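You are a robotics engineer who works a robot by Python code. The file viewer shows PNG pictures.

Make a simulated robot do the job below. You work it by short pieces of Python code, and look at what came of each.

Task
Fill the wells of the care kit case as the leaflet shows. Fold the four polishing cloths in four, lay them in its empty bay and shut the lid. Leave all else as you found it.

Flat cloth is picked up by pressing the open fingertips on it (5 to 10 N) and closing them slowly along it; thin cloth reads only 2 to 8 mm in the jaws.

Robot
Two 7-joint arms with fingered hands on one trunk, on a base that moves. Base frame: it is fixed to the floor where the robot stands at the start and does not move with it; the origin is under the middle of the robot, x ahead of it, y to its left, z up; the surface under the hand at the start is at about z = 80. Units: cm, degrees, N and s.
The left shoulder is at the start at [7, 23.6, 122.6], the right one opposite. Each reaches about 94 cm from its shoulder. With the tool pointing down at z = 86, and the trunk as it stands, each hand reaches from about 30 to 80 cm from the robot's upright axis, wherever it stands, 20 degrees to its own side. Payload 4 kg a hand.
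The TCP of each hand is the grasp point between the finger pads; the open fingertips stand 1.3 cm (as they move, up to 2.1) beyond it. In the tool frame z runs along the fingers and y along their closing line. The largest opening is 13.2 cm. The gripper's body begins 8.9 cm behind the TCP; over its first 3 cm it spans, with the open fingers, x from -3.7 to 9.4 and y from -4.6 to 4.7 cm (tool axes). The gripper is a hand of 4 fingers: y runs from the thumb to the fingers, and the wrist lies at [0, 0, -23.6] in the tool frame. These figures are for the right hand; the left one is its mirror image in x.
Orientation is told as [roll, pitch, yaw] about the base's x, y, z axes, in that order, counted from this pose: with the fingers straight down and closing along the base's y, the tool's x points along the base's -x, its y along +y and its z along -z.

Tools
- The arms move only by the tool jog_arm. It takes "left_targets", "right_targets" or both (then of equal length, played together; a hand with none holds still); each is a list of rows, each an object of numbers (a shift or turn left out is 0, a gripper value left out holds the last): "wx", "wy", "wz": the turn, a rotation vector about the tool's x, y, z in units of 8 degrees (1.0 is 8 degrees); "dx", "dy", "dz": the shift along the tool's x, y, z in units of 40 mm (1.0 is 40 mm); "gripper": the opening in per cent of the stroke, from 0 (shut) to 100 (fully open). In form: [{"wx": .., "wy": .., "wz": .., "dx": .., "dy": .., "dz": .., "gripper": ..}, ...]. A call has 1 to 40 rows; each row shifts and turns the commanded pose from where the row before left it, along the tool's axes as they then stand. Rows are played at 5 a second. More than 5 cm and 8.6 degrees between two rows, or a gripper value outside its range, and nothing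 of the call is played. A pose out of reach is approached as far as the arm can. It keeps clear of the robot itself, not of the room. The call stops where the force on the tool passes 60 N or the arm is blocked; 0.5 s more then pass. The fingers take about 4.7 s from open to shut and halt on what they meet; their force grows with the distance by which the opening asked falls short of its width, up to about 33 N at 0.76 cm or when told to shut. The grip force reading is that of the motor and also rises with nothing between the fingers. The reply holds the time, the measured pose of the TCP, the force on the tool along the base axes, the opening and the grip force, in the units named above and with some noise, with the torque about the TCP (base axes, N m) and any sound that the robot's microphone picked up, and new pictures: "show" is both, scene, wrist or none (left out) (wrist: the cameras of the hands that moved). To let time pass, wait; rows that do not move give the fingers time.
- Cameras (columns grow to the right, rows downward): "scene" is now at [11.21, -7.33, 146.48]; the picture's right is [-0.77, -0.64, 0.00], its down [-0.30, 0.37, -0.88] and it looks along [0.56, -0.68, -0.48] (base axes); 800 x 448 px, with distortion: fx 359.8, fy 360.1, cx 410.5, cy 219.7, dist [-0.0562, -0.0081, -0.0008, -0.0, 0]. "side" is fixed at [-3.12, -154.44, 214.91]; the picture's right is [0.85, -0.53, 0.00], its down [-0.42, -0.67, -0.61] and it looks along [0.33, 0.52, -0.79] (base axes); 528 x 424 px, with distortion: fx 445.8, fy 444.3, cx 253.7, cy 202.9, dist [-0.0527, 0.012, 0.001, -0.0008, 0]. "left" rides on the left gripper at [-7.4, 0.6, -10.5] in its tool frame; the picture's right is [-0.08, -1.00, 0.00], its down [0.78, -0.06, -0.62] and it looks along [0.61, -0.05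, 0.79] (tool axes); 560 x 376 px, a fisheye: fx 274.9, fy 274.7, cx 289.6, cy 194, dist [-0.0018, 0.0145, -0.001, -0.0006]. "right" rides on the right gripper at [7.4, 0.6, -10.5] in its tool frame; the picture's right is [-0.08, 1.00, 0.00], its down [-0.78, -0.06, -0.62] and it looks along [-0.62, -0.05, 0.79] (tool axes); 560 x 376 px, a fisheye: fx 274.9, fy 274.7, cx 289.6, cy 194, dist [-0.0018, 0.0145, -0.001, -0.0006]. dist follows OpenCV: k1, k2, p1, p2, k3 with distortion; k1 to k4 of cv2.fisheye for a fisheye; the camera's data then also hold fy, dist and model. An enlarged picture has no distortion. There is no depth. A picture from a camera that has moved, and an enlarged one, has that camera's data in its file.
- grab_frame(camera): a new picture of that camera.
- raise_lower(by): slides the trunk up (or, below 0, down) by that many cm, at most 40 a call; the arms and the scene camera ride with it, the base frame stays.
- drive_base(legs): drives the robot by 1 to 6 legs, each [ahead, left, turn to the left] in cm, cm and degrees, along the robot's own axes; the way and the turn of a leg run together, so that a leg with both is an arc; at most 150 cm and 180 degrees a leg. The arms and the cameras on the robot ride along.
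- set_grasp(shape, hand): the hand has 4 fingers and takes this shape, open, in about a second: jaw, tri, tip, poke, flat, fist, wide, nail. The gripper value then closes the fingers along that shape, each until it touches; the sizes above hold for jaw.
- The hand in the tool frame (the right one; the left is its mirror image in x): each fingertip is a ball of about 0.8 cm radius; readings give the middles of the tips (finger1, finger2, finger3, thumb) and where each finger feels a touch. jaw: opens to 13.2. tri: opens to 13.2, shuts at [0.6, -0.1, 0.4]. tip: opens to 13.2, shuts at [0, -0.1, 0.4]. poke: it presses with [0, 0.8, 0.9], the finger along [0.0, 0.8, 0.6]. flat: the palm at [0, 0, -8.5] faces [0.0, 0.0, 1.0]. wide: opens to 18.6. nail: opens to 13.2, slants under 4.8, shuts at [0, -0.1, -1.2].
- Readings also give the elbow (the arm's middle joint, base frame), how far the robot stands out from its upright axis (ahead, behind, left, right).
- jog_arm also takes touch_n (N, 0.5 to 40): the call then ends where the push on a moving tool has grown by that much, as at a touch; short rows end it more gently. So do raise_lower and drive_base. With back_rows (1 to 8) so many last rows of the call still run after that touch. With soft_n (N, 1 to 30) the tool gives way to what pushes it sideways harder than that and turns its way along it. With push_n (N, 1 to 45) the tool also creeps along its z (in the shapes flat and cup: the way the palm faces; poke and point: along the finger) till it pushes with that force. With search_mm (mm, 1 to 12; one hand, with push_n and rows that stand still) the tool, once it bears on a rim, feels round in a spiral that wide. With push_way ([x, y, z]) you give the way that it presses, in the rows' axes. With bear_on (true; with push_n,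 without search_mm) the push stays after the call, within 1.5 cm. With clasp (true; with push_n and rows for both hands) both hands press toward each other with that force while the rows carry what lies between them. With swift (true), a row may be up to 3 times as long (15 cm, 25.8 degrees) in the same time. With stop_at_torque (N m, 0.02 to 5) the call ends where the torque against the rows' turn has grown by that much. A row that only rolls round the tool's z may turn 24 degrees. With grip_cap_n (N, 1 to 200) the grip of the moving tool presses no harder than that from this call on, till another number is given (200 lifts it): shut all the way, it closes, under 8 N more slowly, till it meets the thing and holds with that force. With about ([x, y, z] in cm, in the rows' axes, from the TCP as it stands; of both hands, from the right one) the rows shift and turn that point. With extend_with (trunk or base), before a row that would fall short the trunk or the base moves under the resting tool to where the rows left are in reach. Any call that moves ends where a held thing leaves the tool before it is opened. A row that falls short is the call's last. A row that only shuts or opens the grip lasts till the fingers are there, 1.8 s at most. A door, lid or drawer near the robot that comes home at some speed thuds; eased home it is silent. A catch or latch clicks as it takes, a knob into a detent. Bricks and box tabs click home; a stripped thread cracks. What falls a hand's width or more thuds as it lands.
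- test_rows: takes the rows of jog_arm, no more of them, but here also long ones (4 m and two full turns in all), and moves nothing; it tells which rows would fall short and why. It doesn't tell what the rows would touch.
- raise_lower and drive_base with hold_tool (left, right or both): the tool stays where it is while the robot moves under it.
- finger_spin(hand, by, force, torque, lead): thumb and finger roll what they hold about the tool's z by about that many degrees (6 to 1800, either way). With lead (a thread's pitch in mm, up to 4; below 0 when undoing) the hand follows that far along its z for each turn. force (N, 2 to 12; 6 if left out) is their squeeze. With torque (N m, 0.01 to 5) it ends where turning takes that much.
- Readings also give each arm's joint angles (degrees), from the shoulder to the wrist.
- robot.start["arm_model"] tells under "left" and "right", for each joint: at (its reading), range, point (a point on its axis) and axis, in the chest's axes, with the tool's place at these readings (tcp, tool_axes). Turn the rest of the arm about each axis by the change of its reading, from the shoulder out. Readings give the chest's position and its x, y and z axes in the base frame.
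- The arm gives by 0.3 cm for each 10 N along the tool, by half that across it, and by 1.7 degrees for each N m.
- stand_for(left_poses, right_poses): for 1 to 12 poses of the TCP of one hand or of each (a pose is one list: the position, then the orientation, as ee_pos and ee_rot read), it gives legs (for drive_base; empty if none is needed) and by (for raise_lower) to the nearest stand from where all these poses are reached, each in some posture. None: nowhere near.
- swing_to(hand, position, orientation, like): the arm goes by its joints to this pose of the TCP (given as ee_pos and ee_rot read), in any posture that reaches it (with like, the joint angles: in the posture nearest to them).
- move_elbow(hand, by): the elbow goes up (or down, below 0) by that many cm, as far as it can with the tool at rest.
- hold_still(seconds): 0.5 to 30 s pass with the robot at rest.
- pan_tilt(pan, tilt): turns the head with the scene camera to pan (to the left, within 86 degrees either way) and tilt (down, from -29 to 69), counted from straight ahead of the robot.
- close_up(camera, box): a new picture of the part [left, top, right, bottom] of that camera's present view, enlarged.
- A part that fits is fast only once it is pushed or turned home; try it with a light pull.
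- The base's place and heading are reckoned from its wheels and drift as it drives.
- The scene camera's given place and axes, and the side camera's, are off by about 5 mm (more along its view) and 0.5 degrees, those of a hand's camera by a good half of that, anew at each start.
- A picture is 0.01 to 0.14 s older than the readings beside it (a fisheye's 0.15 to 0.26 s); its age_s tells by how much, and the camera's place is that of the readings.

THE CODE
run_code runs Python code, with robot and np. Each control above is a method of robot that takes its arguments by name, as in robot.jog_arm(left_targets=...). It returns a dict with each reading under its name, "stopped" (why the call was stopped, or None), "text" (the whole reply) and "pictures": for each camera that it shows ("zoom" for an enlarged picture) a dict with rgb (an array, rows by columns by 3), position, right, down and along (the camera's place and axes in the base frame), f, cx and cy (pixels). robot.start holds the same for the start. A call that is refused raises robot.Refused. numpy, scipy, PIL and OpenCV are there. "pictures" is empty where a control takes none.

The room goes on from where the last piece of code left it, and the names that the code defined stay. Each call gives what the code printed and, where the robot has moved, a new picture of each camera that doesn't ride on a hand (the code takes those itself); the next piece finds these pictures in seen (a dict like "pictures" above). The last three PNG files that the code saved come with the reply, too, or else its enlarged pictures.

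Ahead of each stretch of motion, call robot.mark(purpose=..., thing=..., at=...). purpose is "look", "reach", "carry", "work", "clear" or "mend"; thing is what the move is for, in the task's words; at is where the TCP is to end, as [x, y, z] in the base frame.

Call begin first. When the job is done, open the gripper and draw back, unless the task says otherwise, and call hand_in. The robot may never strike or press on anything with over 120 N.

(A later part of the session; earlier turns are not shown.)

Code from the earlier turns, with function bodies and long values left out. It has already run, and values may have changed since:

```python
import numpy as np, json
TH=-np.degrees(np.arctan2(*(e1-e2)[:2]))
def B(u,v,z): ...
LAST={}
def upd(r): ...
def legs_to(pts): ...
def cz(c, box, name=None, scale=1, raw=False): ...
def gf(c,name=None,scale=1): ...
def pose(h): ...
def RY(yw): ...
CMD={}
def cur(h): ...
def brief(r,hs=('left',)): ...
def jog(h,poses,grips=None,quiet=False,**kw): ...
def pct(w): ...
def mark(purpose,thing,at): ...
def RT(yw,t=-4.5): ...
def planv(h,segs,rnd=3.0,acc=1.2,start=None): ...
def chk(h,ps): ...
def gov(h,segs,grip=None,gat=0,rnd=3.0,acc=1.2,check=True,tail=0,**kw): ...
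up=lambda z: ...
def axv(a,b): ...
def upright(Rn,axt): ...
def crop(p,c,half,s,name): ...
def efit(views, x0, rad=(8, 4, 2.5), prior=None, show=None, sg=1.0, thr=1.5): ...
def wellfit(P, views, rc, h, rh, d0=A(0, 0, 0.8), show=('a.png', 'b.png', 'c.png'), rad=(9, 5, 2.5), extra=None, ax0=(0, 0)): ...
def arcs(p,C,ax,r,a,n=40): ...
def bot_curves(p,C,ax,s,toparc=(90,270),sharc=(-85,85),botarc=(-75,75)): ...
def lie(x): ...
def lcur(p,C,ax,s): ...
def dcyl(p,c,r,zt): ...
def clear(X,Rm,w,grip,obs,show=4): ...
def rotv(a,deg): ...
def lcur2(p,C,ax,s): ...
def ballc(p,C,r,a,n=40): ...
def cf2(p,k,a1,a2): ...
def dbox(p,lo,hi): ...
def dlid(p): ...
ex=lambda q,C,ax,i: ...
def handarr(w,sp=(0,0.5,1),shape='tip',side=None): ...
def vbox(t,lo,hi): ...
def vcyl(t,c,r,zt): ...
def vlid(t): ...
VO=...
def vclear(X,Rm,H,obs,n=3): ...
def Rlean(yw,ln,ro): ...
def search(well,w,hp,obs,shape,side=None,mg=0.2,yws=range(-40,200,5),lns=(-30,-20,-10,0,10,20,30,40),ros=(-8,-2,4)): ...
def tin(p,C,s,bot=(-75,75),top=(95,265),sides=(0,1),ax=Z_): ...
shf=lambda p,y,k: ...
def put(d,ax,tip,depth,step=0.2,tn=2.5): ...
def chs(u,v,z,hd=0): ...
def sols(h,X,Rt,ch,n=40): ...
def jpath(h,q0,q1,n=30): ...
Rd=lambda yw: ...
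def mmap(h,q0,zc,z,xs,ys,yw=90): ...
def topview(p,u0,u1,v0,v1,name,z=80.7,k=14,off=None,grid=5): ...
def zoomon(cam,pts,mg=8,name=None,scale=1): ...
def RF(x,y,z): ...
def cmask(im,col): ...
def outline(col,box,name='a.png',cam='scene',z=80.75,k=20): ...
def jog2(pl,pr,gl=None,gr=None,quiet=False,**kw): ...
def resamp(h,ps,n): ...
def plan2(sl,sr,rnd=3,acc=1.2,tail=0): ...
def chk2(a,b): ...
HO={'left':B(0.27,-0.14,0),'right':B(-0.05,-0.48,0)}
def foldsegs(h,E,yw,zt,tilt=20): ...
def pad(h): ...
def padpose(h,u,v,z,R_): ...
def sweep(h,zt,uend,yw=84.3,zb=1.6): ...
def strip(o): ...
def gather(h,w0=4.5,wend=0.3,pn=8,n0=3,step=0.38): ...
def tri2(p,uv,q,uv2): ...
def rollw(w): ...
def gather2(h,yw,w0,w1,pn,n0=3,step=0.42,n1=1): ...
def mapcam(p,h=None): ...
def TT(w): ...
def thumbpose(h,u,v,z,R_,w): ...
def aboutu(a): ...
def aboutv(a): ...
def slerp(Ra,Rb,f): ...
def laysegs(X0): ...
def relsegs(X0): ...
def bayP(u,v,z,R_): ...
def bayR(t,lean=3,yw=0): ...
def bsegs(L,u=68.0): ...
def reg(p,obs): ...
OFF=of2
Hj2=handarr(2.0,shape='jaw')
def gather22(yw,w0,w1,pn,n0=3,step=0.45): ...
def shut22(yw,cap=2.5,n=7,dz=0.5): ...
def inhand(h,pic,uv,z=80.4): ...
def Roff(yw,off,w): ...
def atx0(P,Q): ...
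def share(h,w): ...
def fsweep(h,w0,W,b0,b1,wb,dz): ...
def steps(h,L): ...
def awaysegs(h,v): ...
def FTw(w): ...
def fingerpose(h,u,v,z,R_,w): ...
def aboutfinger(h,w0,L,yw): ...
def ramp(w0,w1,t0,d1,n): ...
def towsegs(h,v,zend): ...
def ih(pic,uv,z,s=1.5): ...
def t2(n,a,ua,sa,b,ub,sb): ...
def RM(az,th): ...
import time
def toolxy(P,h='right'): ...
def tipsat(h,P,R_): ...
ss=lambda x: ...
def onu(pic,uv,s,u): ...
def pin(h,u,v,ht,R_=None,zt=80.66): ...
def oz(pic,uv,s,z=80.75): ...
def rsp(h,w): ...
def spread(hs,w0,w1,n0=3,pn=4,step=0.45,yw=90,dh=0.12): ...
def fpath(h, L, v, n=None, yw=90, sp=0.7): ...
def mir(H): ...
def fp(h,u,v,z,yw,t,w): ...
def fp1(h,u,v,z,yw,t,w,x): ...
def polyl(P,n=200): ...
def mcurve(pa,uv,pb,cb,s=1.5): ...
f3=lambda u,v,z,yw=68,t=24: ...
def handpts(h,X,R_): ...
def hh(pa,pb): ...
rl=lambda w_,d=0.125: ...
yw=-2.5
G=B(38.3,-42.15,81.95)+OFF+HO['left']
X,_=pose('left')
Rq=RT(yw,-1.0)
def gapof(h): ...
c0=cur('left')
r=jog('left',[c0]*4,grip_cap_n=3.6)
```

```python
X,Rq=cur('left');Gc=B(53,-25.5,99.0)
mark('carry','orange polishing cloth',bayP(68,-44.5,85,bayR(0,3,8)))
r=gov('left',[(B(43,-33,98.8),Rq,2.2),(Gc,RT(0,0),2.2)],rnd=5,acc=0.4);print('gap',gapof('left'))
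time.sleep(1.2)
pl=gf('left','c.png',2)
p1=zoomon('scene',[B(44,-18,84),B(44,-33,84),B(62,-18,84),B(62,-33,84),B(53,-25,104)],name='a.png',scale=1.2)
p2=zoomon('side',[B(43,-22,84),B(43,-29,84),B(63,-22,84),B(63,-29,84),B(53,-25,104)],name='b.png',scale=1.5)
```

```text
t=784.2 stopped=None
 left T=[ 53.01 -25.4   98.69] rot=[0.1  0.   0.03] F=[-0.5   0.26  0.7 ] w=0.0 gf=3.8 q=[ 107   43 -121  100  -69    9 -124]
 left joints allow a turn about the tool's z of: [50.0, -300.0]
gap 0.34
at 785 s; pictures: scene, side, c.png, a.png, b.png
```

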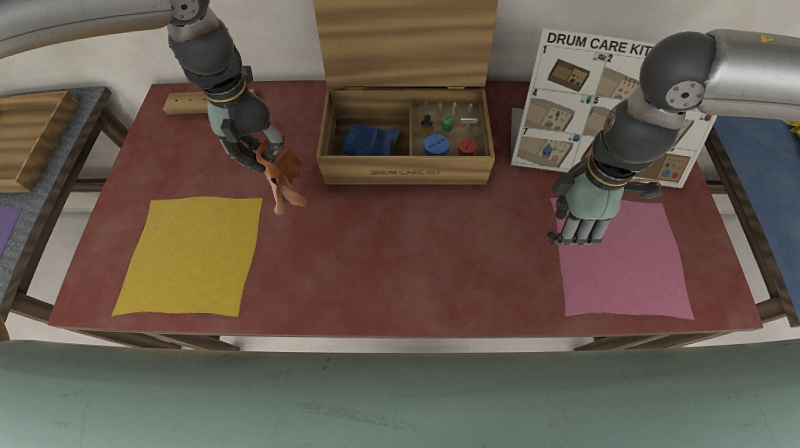

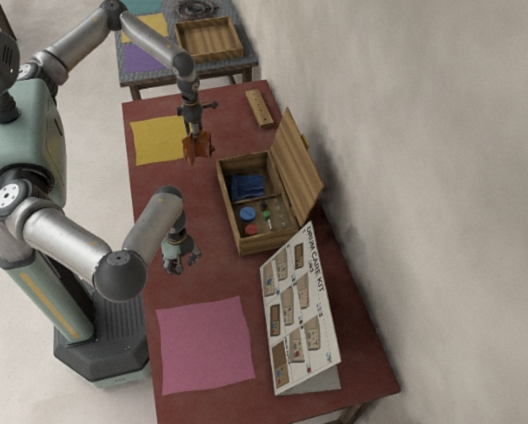

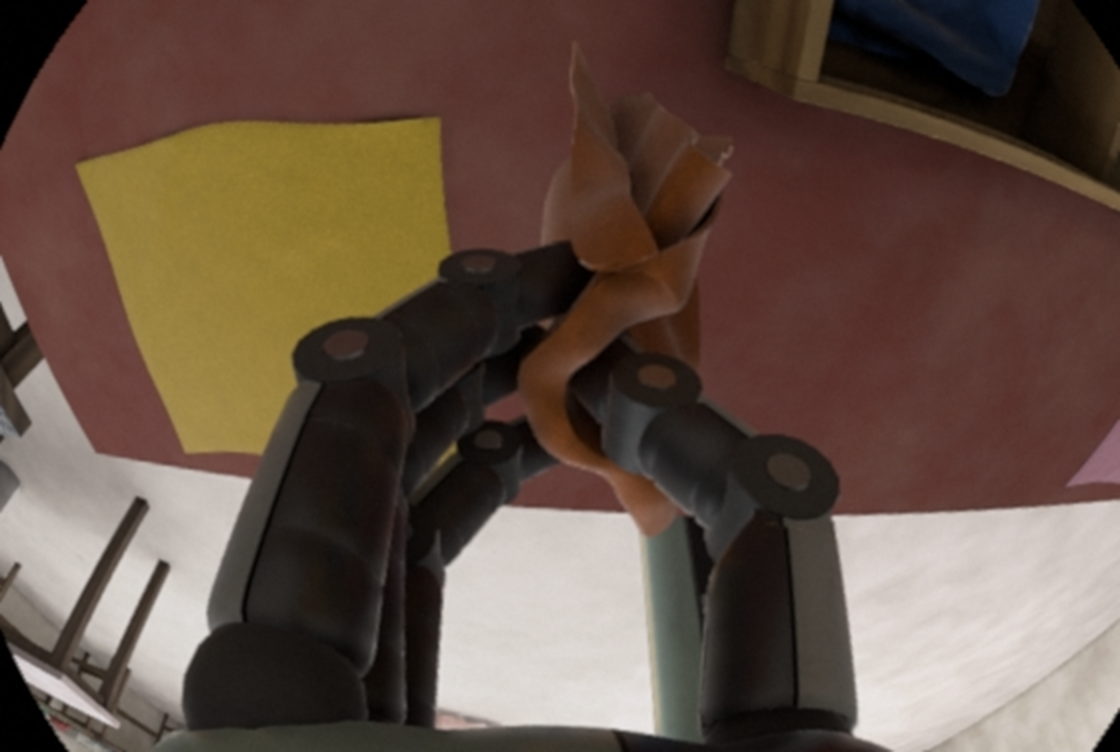

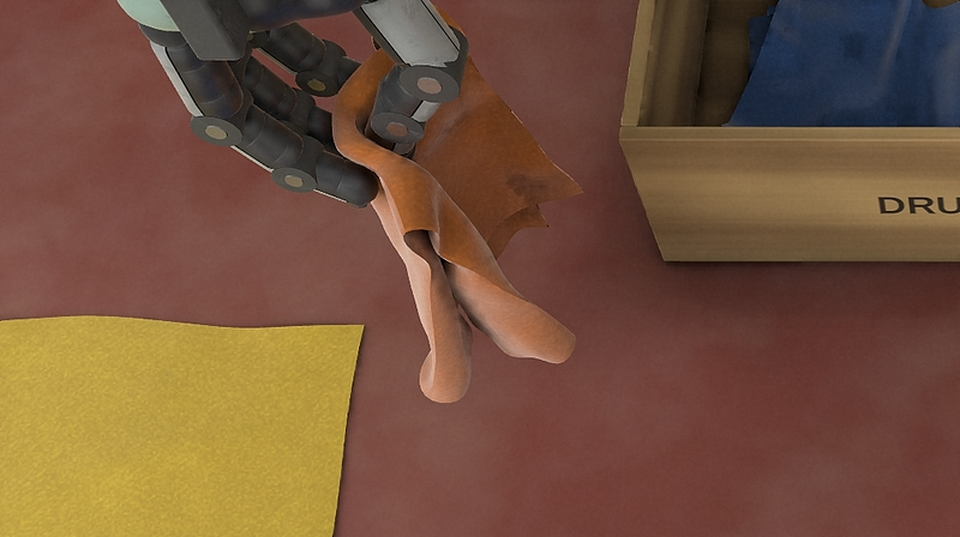

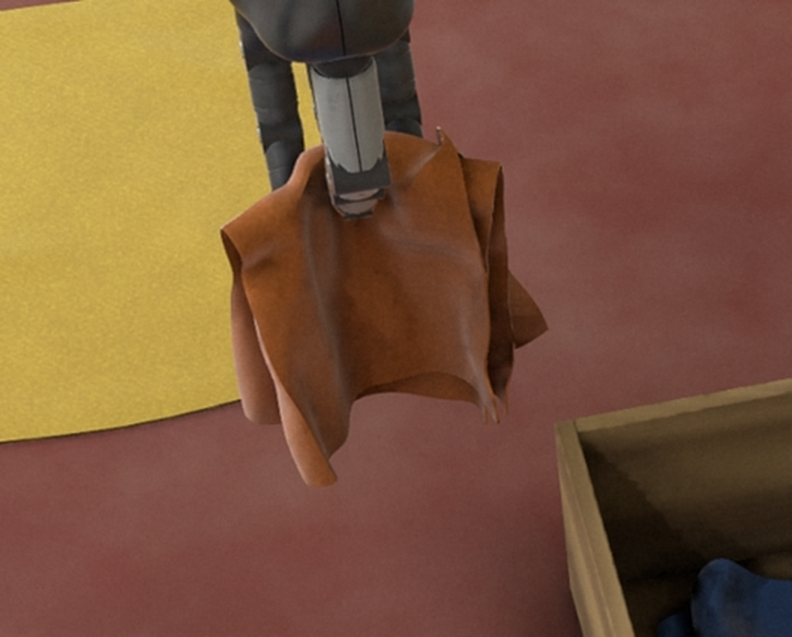

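```python
Lb=[(-25.5,98.3,0,0,2.4),(-36,97.3,0,1,1.5),(-39.6,92.0,0,2,1.3),(-41.5,86.8,0,3,1.2),(-44.6,84.8,0,3,0.9)]
ps=planv('left',bsegs(Lb,u=68.5),rnd=2.5,acc=0.6)
print(len(ps),chk('left',ps),[vclear(X-OFF-HO['left']+up(.35),R_,Hj2,VO,1) for X,R_ in ps[10::4]+ps[-1:]])
mark('carry','orange polishing cloth',ps[-1][0])
r=jog('left',ps);print('gap',gapof('left'))
pl=gf('left','c.png',2)
p2=zoomon('side',[B(58,-31,82),B(58,-52,90),B(80,-31,82),B(80,-52,90),B(68,-31,92)],name='b.png',scale=1.5)
p1=zoomon('scene',[B(58,-31,82),B(58,-52,90),B(80,-31,82),B(80,-52,90)],name='a.png',scale=1.2)
```

```text
30 True [[(6.52, 'tnail', 'left')], [(5.76, 'sidenail', 'left')], [(4.54, 'sidel1', 'left')], [(3.86, 'sidel2', 'left')], [(3.38, 'cam', 'lid')], [(1.19, 'tPIP', 'div')]]
t=792.1 stopped=None
 left T=[ 68.77 -45.44  84.69] rot=[-0.3  -3.    3.13] F=[-0.85  0.36  0.4 ] w=0.0 gf=3.9 q=[  80  -11 -137   22  -56   33 -128]
 left joints allow a turn about the tool's z of: [60.0, -300.0]
gap 0.34
at 792 s; pictures: scene, side, c.png, b.png, a.png
```

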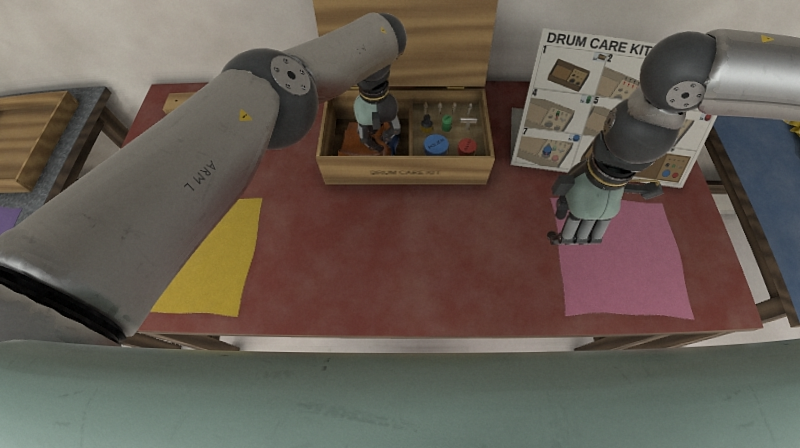

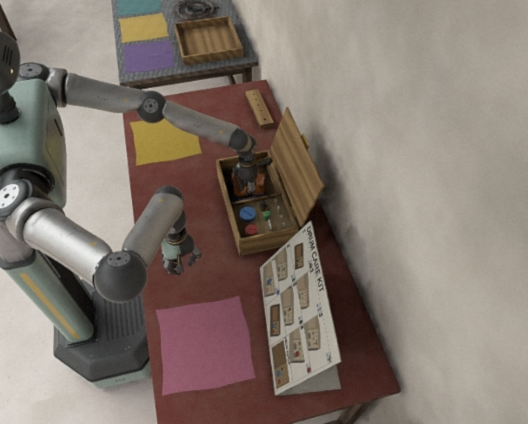

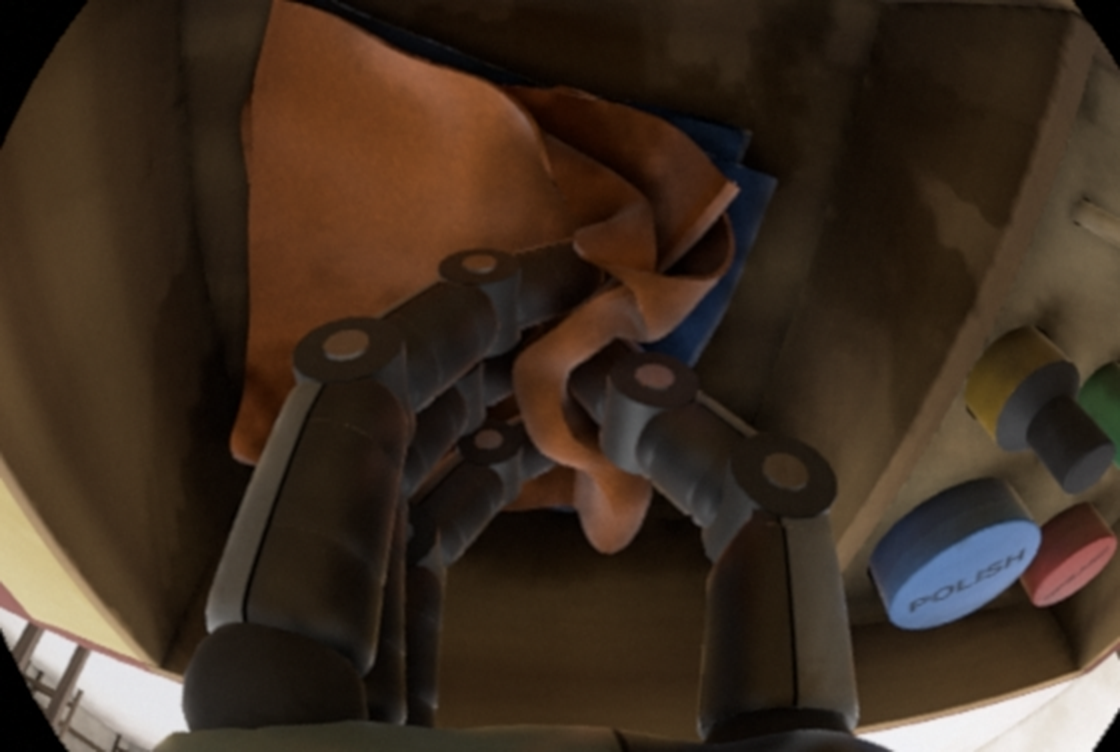

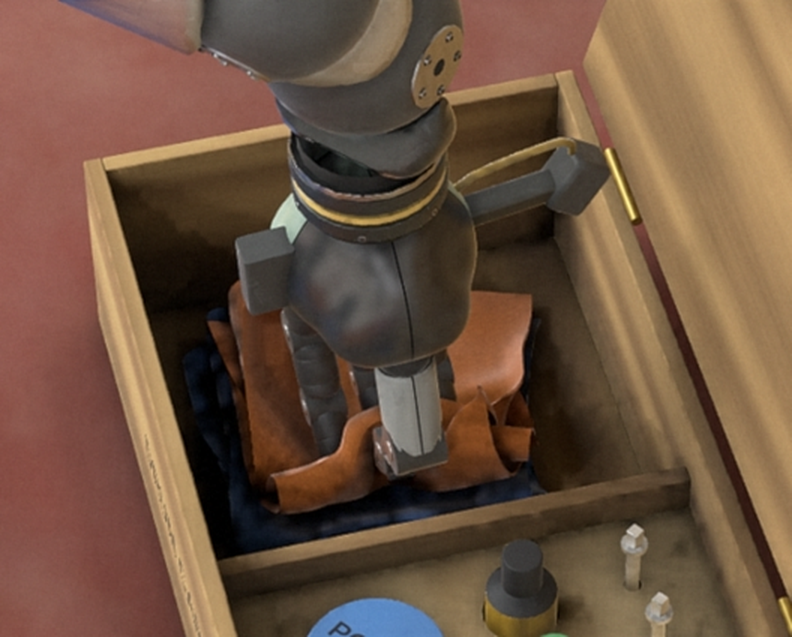

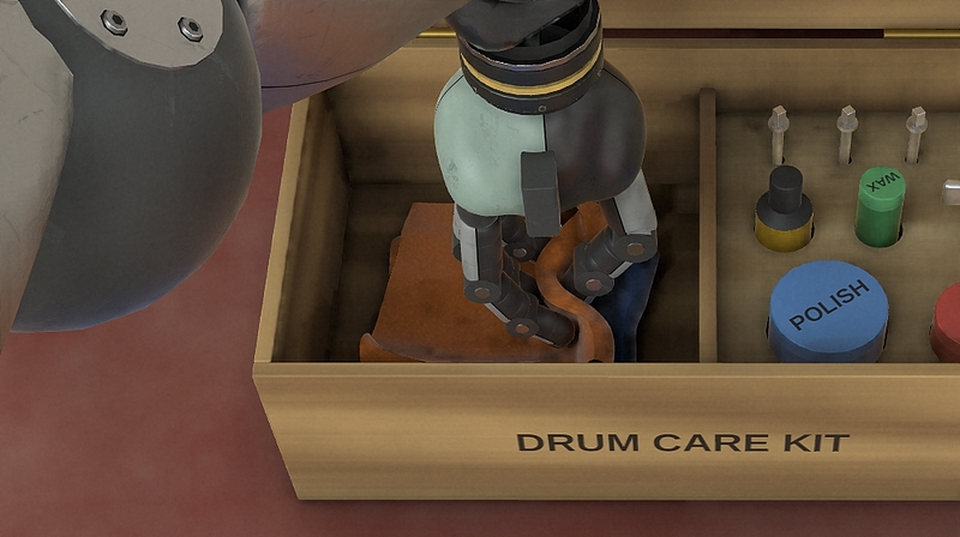

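```python
Lr=[(-45.9,84.8,18,3,1.4),(-46.7,86.6,20,3,1.1),(-46.6,90,16,3,1.8),(-44.0,97,5,3,2.4)]
ps=planv('left',bsegs(Lr,u=68.5),rnd=1.2,acc=0.7)
print(len(ps),chk('left',ps));print([vclear(X-OFF-HO['left']+up(.35),R_,Hj2,VO,1) for X,R_ in ps[::2]])
```

```text
17 True
[[(1.25, 'tPIP', 'div')], [(1.58, 'tl2', 'div')], [(1.74, 'tl2', 'div')], [(1.86, 'tl2', 'div')], [(1.84, 'tl2', 'div')], [(1.73, 'tnail', 'div')], [(4.15, 'tnail', 'div')], [(6.06, 'cam', 'lid')], [(6.44, 'cam', 'lid')]]
at 792 s; pictures: scene, side
```

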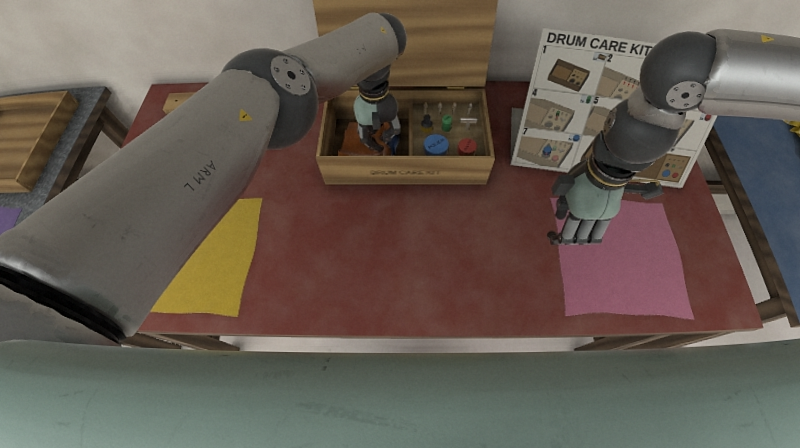

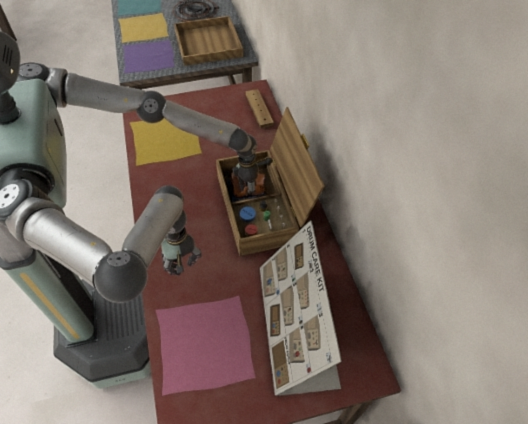

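```python
mark('clear','orange polishing cloth',ps[-1][0])
r=jog('left',ps,[pct(2.1)]+[None]*(len(ps)-1),grip_cap_n=200)
pl=gf('left','c.png',2)
p2=zoomon('side',[B(58,-31,82),B(58,-52,90),B(80,-31,82),B(80,-52,90),B(68,-31,92)],name='b.png',scale=1.5)
p1=zoomon('scene',[B(58,-31,82),B(58,-52,90),B(80,-31,82),B(80,-52,90)],name='a.png',scale=1.2)
```

```text
t=795.9 stopped=None
 left T=[ 68.75 -44.83  96.89] rot=[-5.4  -3.1   3.13] F=[-0.47  0.16  0.1 ] w=2.05 gf=0.1 q=[  94    5 -116   48  -67   21 -130]
 left joints allow a turn about the tool's z of: [70.0, -320.0]
at 796 s; pictures: scene, side, c.png, b.png, a.png
```

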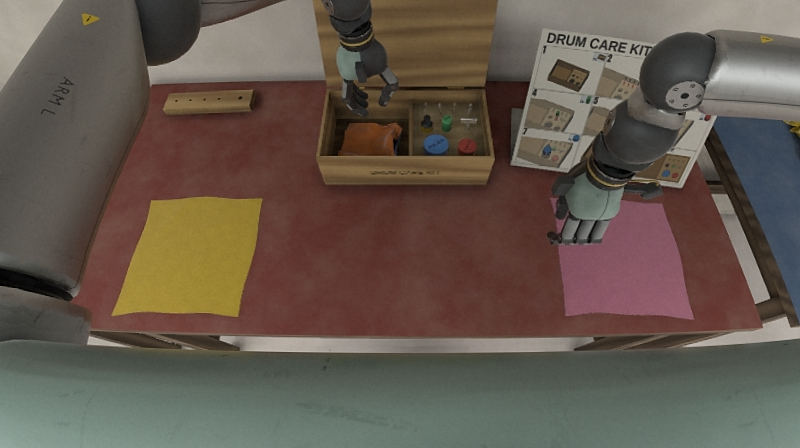

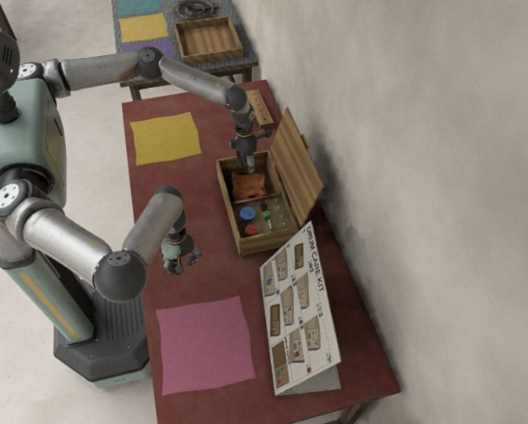

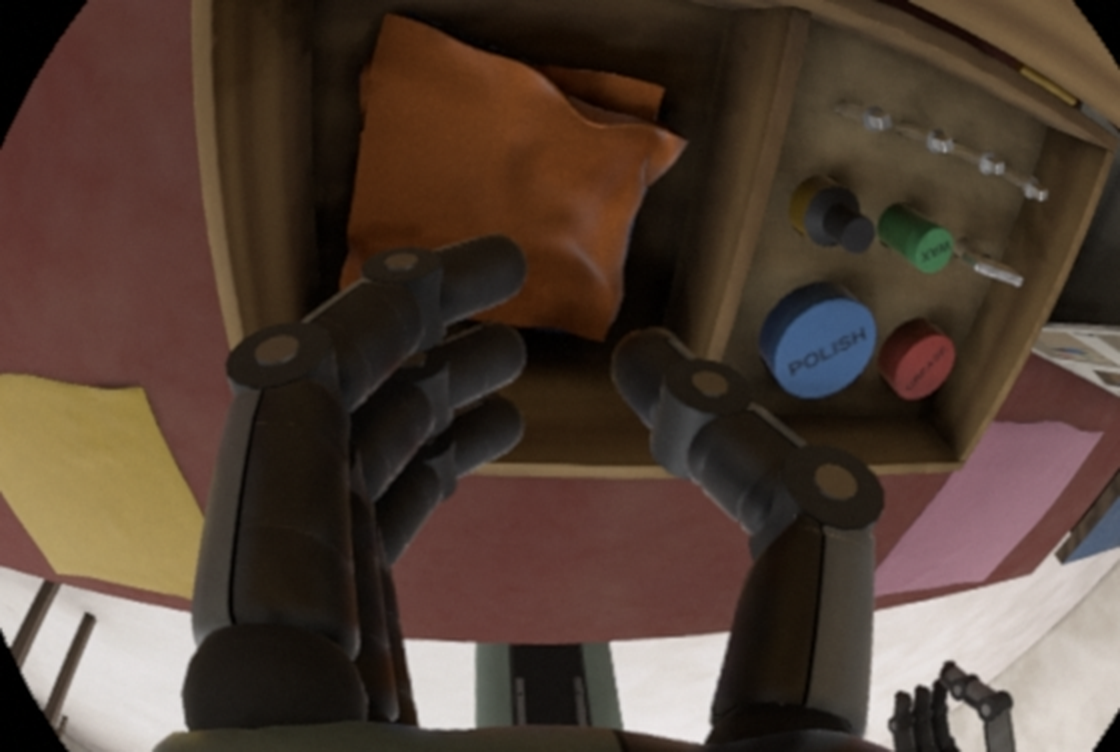

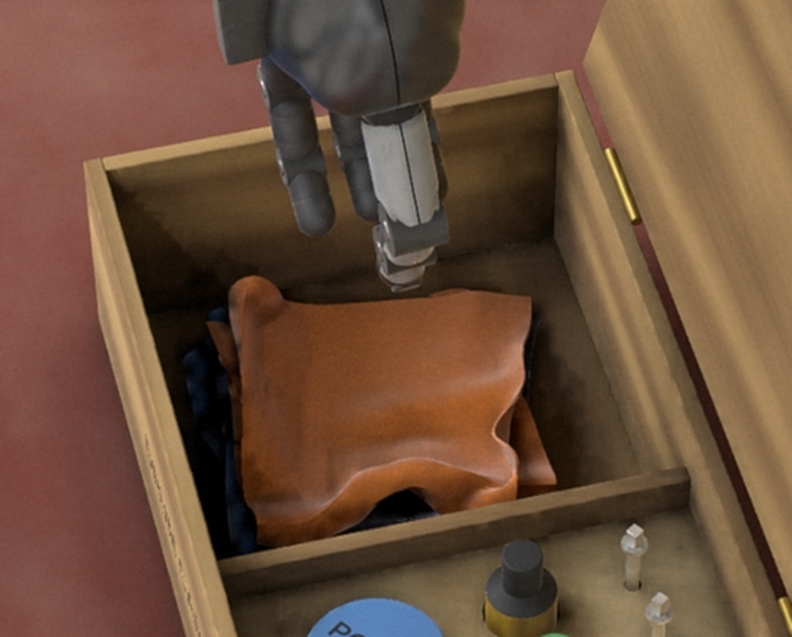

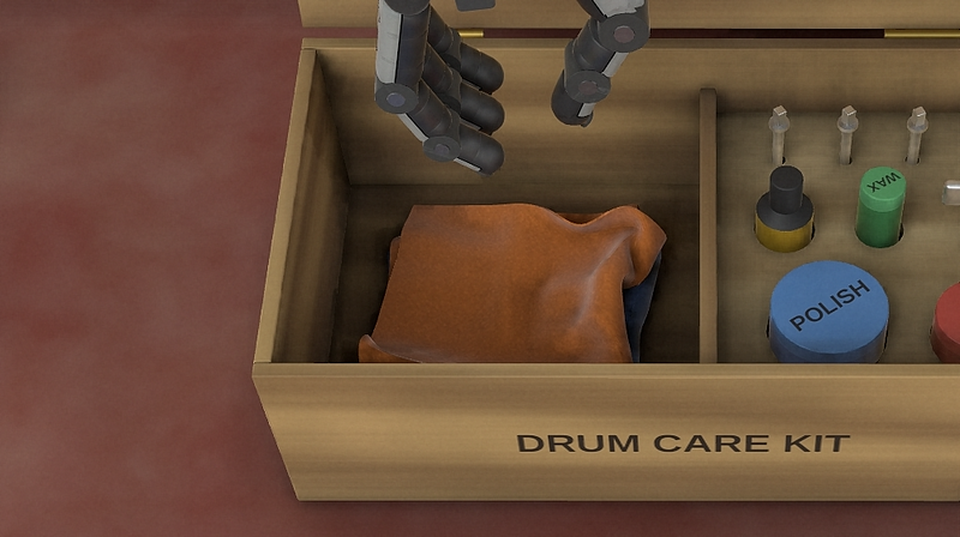

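```python
yw=87;Rq=RT(yw,-1.0)
a=planv('left',[(B(57,-47,98),RT(35,0),3.2),(RF(41.5,-3,93),Rq,3.2)],rnd=5,acc=1.0)
b=planv('right',[(RF(40.3,-25.5,93),Rq,1.0)],acc=0.5)
n=max(len(a),len(b));a+=[a[-1]]*(n-len(a));b+=[b[-1]]*(n-len(b))
print(n,chk2(a,b),min(hh(x,y)[0] for x,y in zip(a,b)))
mark('reach','pink polishing cloth',B(41.6,-87,82))
g=[None]*n;g[4]=pct(7)
r=jog2(a,b,g)
tgp=B(-0.15,-83.5,0)
r=upd(robot.drive_base(legs=legs_to([(tgp[0],tgp[1],TH)])));CMD.clear();brief(r,('left','right'));print(LAST['robot x, y, heading'])
pl=gf('left','c.png',2);p=gf('right','b.png',2)
```

```text
18 True 13.73
t=800.5 stopped=None
 left T=[ 41.45 -55.67  92.77] rot=[ 1.1   0.1  87.33] F=[-0.44  0.39  0.5 ] w=6.94 gf=0.1 q=[  94    4 -111  102  -68    1    4]
 right T=[ 40.09 -78.23  93.05] rot=[ 0.8   0.   87.03] F=[-0.03  0.1   0.1 ] w=6.94 gf=0.1 q=[ 102   52 -123  124  -67   -6  -18]
 left joints allow a turn about the tool's z of: [190.0, -170.0]
 right joints allow a turn about the tool's z of: [190.0, -150.0]
t=802.8 stopped=None
 left T=[ 41.35 -87.26  92.8 ] rot=[ 1.1   0.2  87.23] F=[-0.85  0.04  0.6 ] w=6.94 gf=0.0 q=[  94    4 -111  102  -68    1    4]
 right T=[  39.9  -109.81   93.13] rot=[ 0.8   0.1  86.93] F=[-0.28  0.23  0.  ] w=6.94 gf=0.1 q=[ 102   52 -123  124  -67   -6  -18]
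[-25.54, -79.98, -17.7]
at 803 s; pictures: scene, side, c.png, b.png
```

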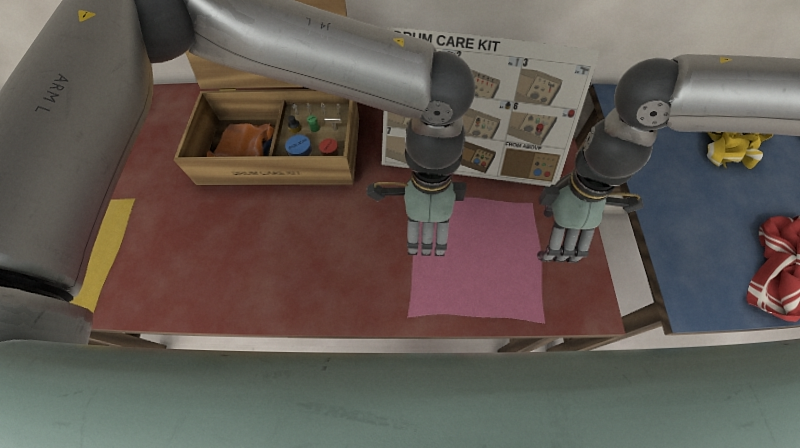

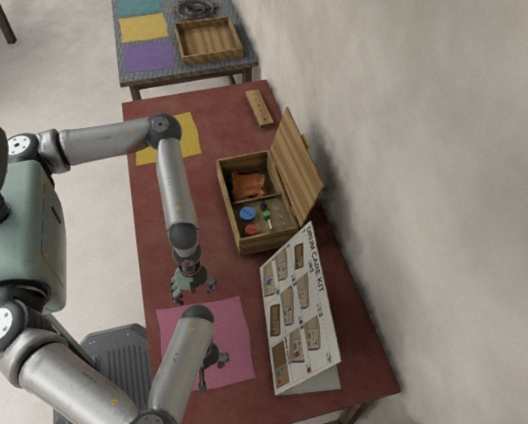

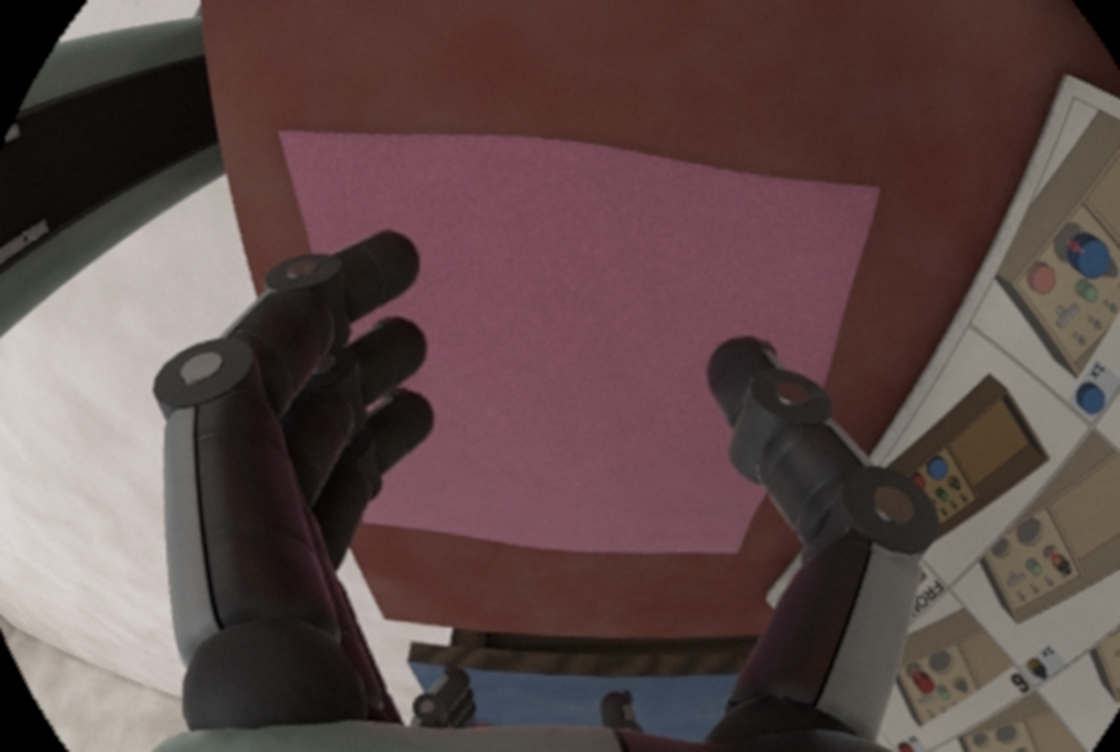

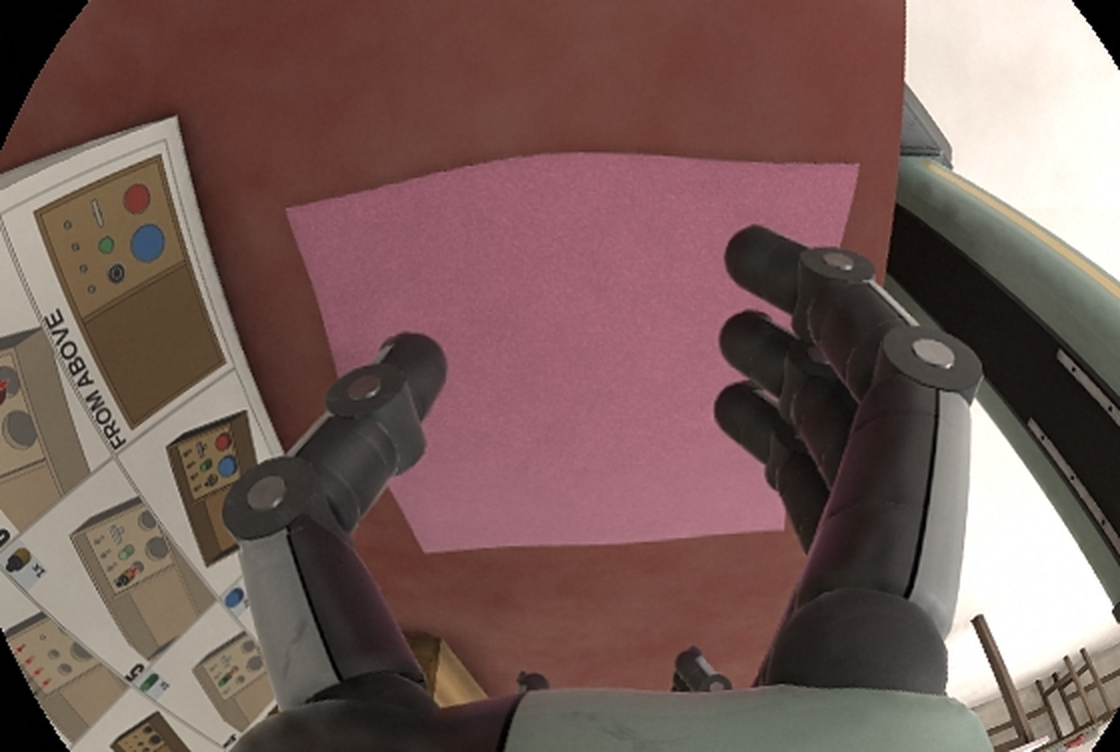

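```python
import inspect
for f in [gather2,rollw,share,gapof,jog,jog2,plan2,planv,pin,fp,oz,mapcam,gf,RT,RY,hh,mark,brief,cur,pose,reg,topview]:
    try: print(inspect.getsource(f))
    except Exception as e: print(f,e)
```

```text
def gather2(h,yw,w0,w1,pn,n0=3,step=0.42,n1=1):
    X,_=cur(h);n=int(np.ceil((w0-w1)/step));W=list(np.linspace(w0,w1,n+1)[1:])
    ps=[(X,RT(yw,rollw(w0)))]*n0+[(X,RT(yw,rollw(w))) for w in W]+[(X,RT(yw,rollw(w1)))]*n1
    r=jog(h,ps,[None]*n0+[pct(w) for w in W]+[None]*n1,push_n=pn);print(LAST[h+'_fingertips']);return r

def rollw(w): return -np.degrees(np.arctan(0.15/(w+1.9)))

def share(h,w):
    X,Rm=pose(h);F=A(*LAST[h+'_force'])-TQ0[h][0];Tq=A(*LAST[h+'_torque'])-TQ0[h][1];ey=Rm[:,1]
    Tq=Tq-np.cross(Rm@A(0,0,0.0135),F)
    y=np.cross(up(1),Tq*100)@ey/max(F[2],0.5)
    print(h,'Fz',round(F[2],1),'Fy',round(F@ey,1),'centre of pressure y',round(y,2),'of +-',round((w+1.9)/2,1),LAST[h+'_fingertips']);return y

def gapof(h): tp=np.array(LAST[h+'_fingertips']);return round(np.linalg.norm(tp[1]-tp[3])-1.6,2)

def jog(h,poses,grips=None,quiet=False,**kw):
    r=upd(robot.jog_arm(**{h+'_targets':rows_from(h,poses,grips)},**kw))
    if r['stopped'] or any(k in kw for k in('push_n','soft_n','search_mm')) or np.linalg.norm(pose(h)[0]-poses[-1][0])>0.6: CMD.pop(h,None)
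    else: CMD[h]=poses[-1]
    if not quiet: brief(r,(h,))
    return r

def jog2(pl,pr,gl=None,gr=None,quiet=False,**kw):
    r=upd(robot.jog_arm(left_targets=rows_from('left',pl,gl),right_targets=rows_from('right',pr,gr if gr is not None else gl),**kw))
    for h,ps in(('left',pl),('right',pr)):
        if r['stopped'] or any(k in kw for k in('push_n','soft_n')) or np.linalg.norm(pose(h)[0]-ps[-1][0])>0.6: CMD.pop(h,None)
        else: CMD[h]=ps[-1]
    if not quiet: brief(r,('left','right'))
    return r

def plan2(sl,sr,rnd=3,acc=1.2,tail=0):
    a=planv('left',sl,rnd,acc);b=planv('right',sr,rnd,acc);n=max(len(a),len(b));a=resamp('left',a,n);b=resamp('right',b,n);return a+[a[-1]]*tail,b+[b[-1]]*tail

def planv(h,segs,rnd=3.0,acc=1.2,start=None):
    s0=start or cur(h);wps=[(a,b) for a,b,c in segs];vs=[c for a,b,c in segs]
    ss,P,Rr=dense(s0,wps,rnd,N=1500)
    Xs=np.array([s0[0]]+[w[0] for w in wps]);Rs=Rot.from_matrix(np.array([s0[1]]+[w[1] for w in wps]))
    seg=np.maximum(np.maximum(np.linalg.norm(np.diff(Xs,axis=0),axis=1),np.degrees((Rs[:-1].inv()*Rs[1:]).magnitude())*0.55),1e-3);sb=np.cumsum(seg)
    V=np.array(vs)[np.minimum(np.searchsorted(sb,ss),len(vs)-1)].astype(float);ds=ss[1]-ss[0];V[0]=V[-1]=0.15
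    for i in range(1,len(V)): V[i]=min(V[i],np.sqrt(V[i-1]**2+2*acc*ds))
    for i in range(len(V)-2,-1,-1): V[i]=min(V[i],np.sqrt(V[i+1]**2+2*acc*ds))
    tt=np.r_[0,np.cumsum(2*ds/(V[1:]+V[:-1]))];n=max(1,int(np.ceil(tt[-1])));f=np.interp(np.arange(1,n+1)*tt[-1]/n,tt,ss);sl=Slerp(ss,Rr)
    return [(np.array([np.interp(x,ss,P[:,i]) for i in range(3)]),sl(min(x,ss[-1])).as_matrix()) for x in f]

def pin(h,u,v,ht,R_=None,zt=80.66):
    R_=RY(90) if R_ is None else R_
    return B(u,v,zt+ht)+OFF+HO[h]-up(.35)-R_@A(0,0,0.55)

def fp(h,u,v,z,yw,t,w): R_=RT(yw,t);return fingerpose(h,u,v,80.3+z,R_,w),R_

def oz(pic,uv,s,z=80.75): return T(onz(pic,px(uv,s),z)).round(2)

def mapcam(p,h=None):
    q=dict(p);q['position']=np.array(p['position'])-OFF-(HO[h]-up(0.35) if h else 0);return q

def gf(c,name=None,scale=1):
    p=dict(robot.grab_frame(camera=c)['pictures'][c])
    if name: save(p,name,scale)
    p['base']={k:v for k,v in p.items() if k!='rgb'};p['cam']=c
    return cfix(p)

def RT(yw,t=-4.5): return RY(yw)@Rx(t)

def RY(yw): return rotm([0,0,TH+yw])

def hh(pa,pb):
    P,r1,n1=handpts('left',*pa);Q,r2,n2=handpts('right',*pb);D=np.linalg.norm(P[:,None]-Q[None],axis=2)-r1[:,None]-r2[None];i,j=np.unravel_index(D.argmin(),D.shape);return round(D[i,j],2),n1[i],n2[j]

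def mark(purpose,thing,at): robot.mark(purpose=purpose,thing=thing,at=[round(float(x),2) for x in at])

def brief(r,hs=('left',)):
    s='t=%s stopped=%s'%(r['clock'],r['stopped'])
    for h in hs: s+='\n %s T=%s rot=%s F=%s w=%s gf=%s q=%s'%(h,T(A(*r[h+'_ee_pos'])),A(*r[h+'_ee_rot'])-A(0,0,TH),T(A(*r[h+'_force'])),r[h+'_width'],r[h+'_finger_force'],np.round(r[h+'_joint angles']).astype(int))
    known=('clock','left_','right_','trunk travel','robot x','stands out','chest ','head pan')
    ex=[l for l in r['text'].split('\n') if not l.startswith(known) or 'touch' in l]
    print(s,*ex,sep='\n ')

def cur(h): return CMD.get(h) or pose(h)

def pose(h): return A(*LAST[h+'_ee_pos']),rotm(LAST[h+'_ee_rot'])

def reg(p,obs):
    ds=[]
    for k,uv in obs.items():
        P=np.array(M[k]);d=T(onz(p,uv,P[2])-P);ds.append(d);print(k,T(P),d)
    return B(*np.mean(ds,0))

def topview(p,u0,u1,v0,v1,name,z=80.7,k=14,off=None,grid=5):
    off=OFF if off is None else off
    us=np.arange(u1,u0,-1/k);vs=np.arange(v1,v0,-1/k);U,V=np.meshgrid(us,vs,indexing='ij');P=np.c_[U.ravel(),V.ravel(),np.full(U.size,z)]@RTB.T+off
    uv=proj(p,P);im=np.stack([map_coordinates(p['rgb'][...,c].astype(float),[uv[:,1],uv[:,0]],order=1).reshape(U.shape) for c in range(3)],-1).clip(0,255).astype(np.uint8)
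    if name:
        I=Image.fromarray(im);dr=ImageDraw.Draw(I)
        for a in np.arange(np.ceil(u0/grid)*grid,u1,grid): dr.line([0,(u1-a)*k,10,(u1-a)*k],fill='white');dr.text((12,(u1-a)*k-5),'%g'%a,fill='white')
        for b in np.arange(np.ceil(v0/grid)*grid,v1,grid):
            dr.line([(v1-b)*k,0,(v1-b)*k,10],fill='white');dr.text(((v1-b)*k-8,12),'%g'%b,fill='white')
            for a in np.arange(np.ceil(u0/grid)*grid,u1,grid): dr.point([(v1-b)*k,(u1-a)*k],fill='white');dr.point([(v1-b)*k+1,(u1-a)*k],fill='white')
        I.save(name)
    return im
at 803 s; pictures: none, as the robot has not moved
```

```python
for n,uv in dict(NL=(279,130),FL=(880,187),ML=(570,141)).items(): print(n,oz(mapcam(pl,'left'),uv,2))
for n,uv in dict(NR=(859,164),FR=(286,208),MR=(580,152)).items(): print(n,oz(mapcam(p,'right'),uv,2))
brief(LAST,('left','right'))
print(OFF,HO)
ps=gf('scene','s.png',1)
pl=gf('left','l.png',2);p=gf('right','r.png',2)
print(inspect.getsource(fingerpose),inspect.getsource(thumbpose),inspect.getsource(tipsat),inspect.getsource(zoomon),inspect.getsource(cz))
```

```text
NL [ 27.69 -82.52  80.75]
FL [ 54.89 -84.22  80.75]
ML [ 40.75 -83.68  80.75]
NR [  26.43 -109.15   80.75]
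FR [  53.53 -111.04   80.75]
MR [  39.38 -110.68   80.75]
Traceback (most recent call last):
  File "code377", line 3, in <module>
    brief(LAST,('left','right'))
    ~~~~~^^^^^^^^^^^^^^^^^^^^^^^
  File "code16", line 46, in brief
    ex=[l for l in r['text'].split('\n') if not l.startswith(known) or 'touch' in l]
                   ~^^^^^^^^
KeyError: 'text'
at 803 s; pictures: none, as the robot has not moved
```

```python
print({k:v for k,v in LAST.items() if not isinstance(v,dict)})
print(OFF,HO)
ps=gf('scene','s.png',1)
pl=gf('left','l.png',2);p=gf('right','r.png',2)
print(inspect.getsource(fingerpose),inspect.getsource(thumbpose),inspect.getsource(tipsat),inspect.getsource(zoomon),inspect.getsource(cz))
```

```text
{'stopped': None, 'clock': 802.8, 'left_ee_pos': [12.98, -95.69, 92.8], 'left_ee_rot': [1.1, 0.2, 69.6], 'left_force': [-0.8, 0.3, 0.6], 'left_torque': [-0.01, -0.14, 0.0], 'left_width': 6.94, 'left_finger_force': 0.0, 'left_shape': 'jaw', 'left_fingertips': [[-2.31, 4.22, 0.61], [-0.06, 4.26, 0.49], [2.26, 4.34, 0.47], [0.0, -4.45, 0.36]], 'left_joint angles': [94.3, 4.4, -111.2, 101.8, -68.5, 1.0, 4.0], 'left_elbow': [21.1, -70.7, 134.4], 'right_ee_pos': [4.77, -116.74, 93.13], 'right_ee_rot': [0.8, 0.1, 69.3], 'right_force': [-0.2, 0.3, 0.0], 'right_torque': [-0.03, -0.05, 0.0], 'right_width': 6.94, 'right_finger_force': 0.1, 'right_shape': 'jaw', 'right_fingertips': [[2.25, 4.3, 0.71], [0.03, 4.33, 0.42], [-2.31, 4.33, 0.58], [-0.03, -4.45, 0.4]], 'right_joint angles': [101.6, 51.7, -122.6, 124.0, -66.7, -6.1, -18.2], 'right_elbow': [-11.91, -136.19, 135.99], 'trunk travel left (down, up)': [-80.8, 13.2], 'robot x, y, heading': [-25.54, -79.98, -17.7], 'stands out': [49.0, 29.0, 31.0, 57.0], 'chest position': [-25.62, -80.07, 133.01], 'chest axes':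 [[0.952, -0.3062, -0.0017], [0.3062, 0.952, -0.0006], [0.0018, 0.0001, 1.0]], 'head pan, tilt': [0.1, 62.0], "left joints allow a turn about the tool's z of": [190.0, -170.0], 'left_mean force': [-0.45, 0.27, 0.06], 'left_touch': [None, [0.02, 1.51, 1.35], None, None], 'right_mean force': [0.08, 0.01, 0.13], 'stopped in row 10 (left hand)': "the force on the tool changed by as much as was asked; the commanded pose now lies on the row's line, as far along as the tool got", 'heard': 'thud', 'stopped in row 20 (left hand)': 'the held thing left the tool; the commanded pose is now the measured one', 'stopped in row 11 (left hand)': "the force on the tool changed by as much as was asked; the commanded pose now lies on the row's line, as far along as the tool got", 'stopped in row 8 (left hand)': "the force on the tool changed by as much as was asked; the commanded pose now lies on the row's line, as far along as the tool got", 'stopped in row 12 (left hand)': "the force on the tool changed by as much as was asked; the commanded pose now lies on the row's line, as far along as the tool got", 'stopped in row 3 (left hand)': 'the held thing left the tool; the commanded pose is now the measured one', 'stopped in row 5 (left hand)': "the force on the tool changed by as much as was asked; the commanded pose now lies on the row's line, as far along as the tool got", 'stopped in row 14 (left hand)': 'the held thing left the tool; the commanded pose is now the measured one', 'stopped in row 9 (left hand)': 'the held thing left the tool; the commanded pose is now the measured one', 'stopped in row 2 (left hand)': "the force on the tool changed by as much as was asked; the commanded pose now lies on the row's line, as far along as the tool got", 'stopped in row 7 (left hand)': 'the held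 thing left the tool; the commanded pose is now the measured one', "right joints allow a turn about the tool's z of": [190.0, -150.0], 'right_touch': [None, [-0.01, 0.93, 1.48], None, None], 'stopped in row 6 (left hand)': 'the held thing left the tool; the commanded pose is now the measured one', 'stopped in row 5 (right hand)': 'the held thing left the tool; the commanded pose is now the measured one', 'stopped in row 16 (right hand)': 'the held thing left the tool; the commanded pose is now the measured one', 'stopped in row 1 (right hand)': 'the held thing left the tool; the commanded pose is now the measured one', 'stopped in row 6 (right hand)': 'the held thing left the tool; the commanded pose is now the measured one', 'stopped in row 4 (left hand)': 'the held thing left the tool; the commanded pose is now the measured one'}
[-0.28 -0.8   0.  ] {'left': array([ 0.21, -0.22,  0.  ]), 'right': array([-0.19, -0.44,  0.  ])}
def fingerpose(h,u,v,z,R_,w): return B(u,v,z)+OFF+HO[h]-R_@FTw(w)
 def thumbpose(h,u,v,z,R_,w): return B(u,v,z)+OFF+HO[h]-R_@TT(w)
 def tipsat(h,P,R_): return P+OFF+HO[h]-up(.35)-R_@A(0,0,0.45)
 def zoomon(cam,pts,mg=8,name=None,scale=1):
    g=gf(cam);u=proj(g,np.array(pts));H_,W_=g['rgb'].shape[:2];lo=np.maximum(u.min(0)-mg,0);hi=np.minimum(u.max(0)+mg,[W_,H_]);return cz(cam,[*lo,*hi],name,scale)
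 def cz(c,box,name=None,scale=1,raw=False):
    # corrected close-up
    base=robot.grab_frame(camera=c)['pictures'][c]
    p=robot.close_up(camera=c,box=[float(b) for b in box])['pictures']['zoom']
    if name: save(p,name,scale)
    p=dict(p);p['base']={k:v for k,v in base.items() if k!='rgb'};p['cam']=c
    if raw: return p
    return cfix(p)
at 803 s; pictures: s.png, l.png, r.png
```

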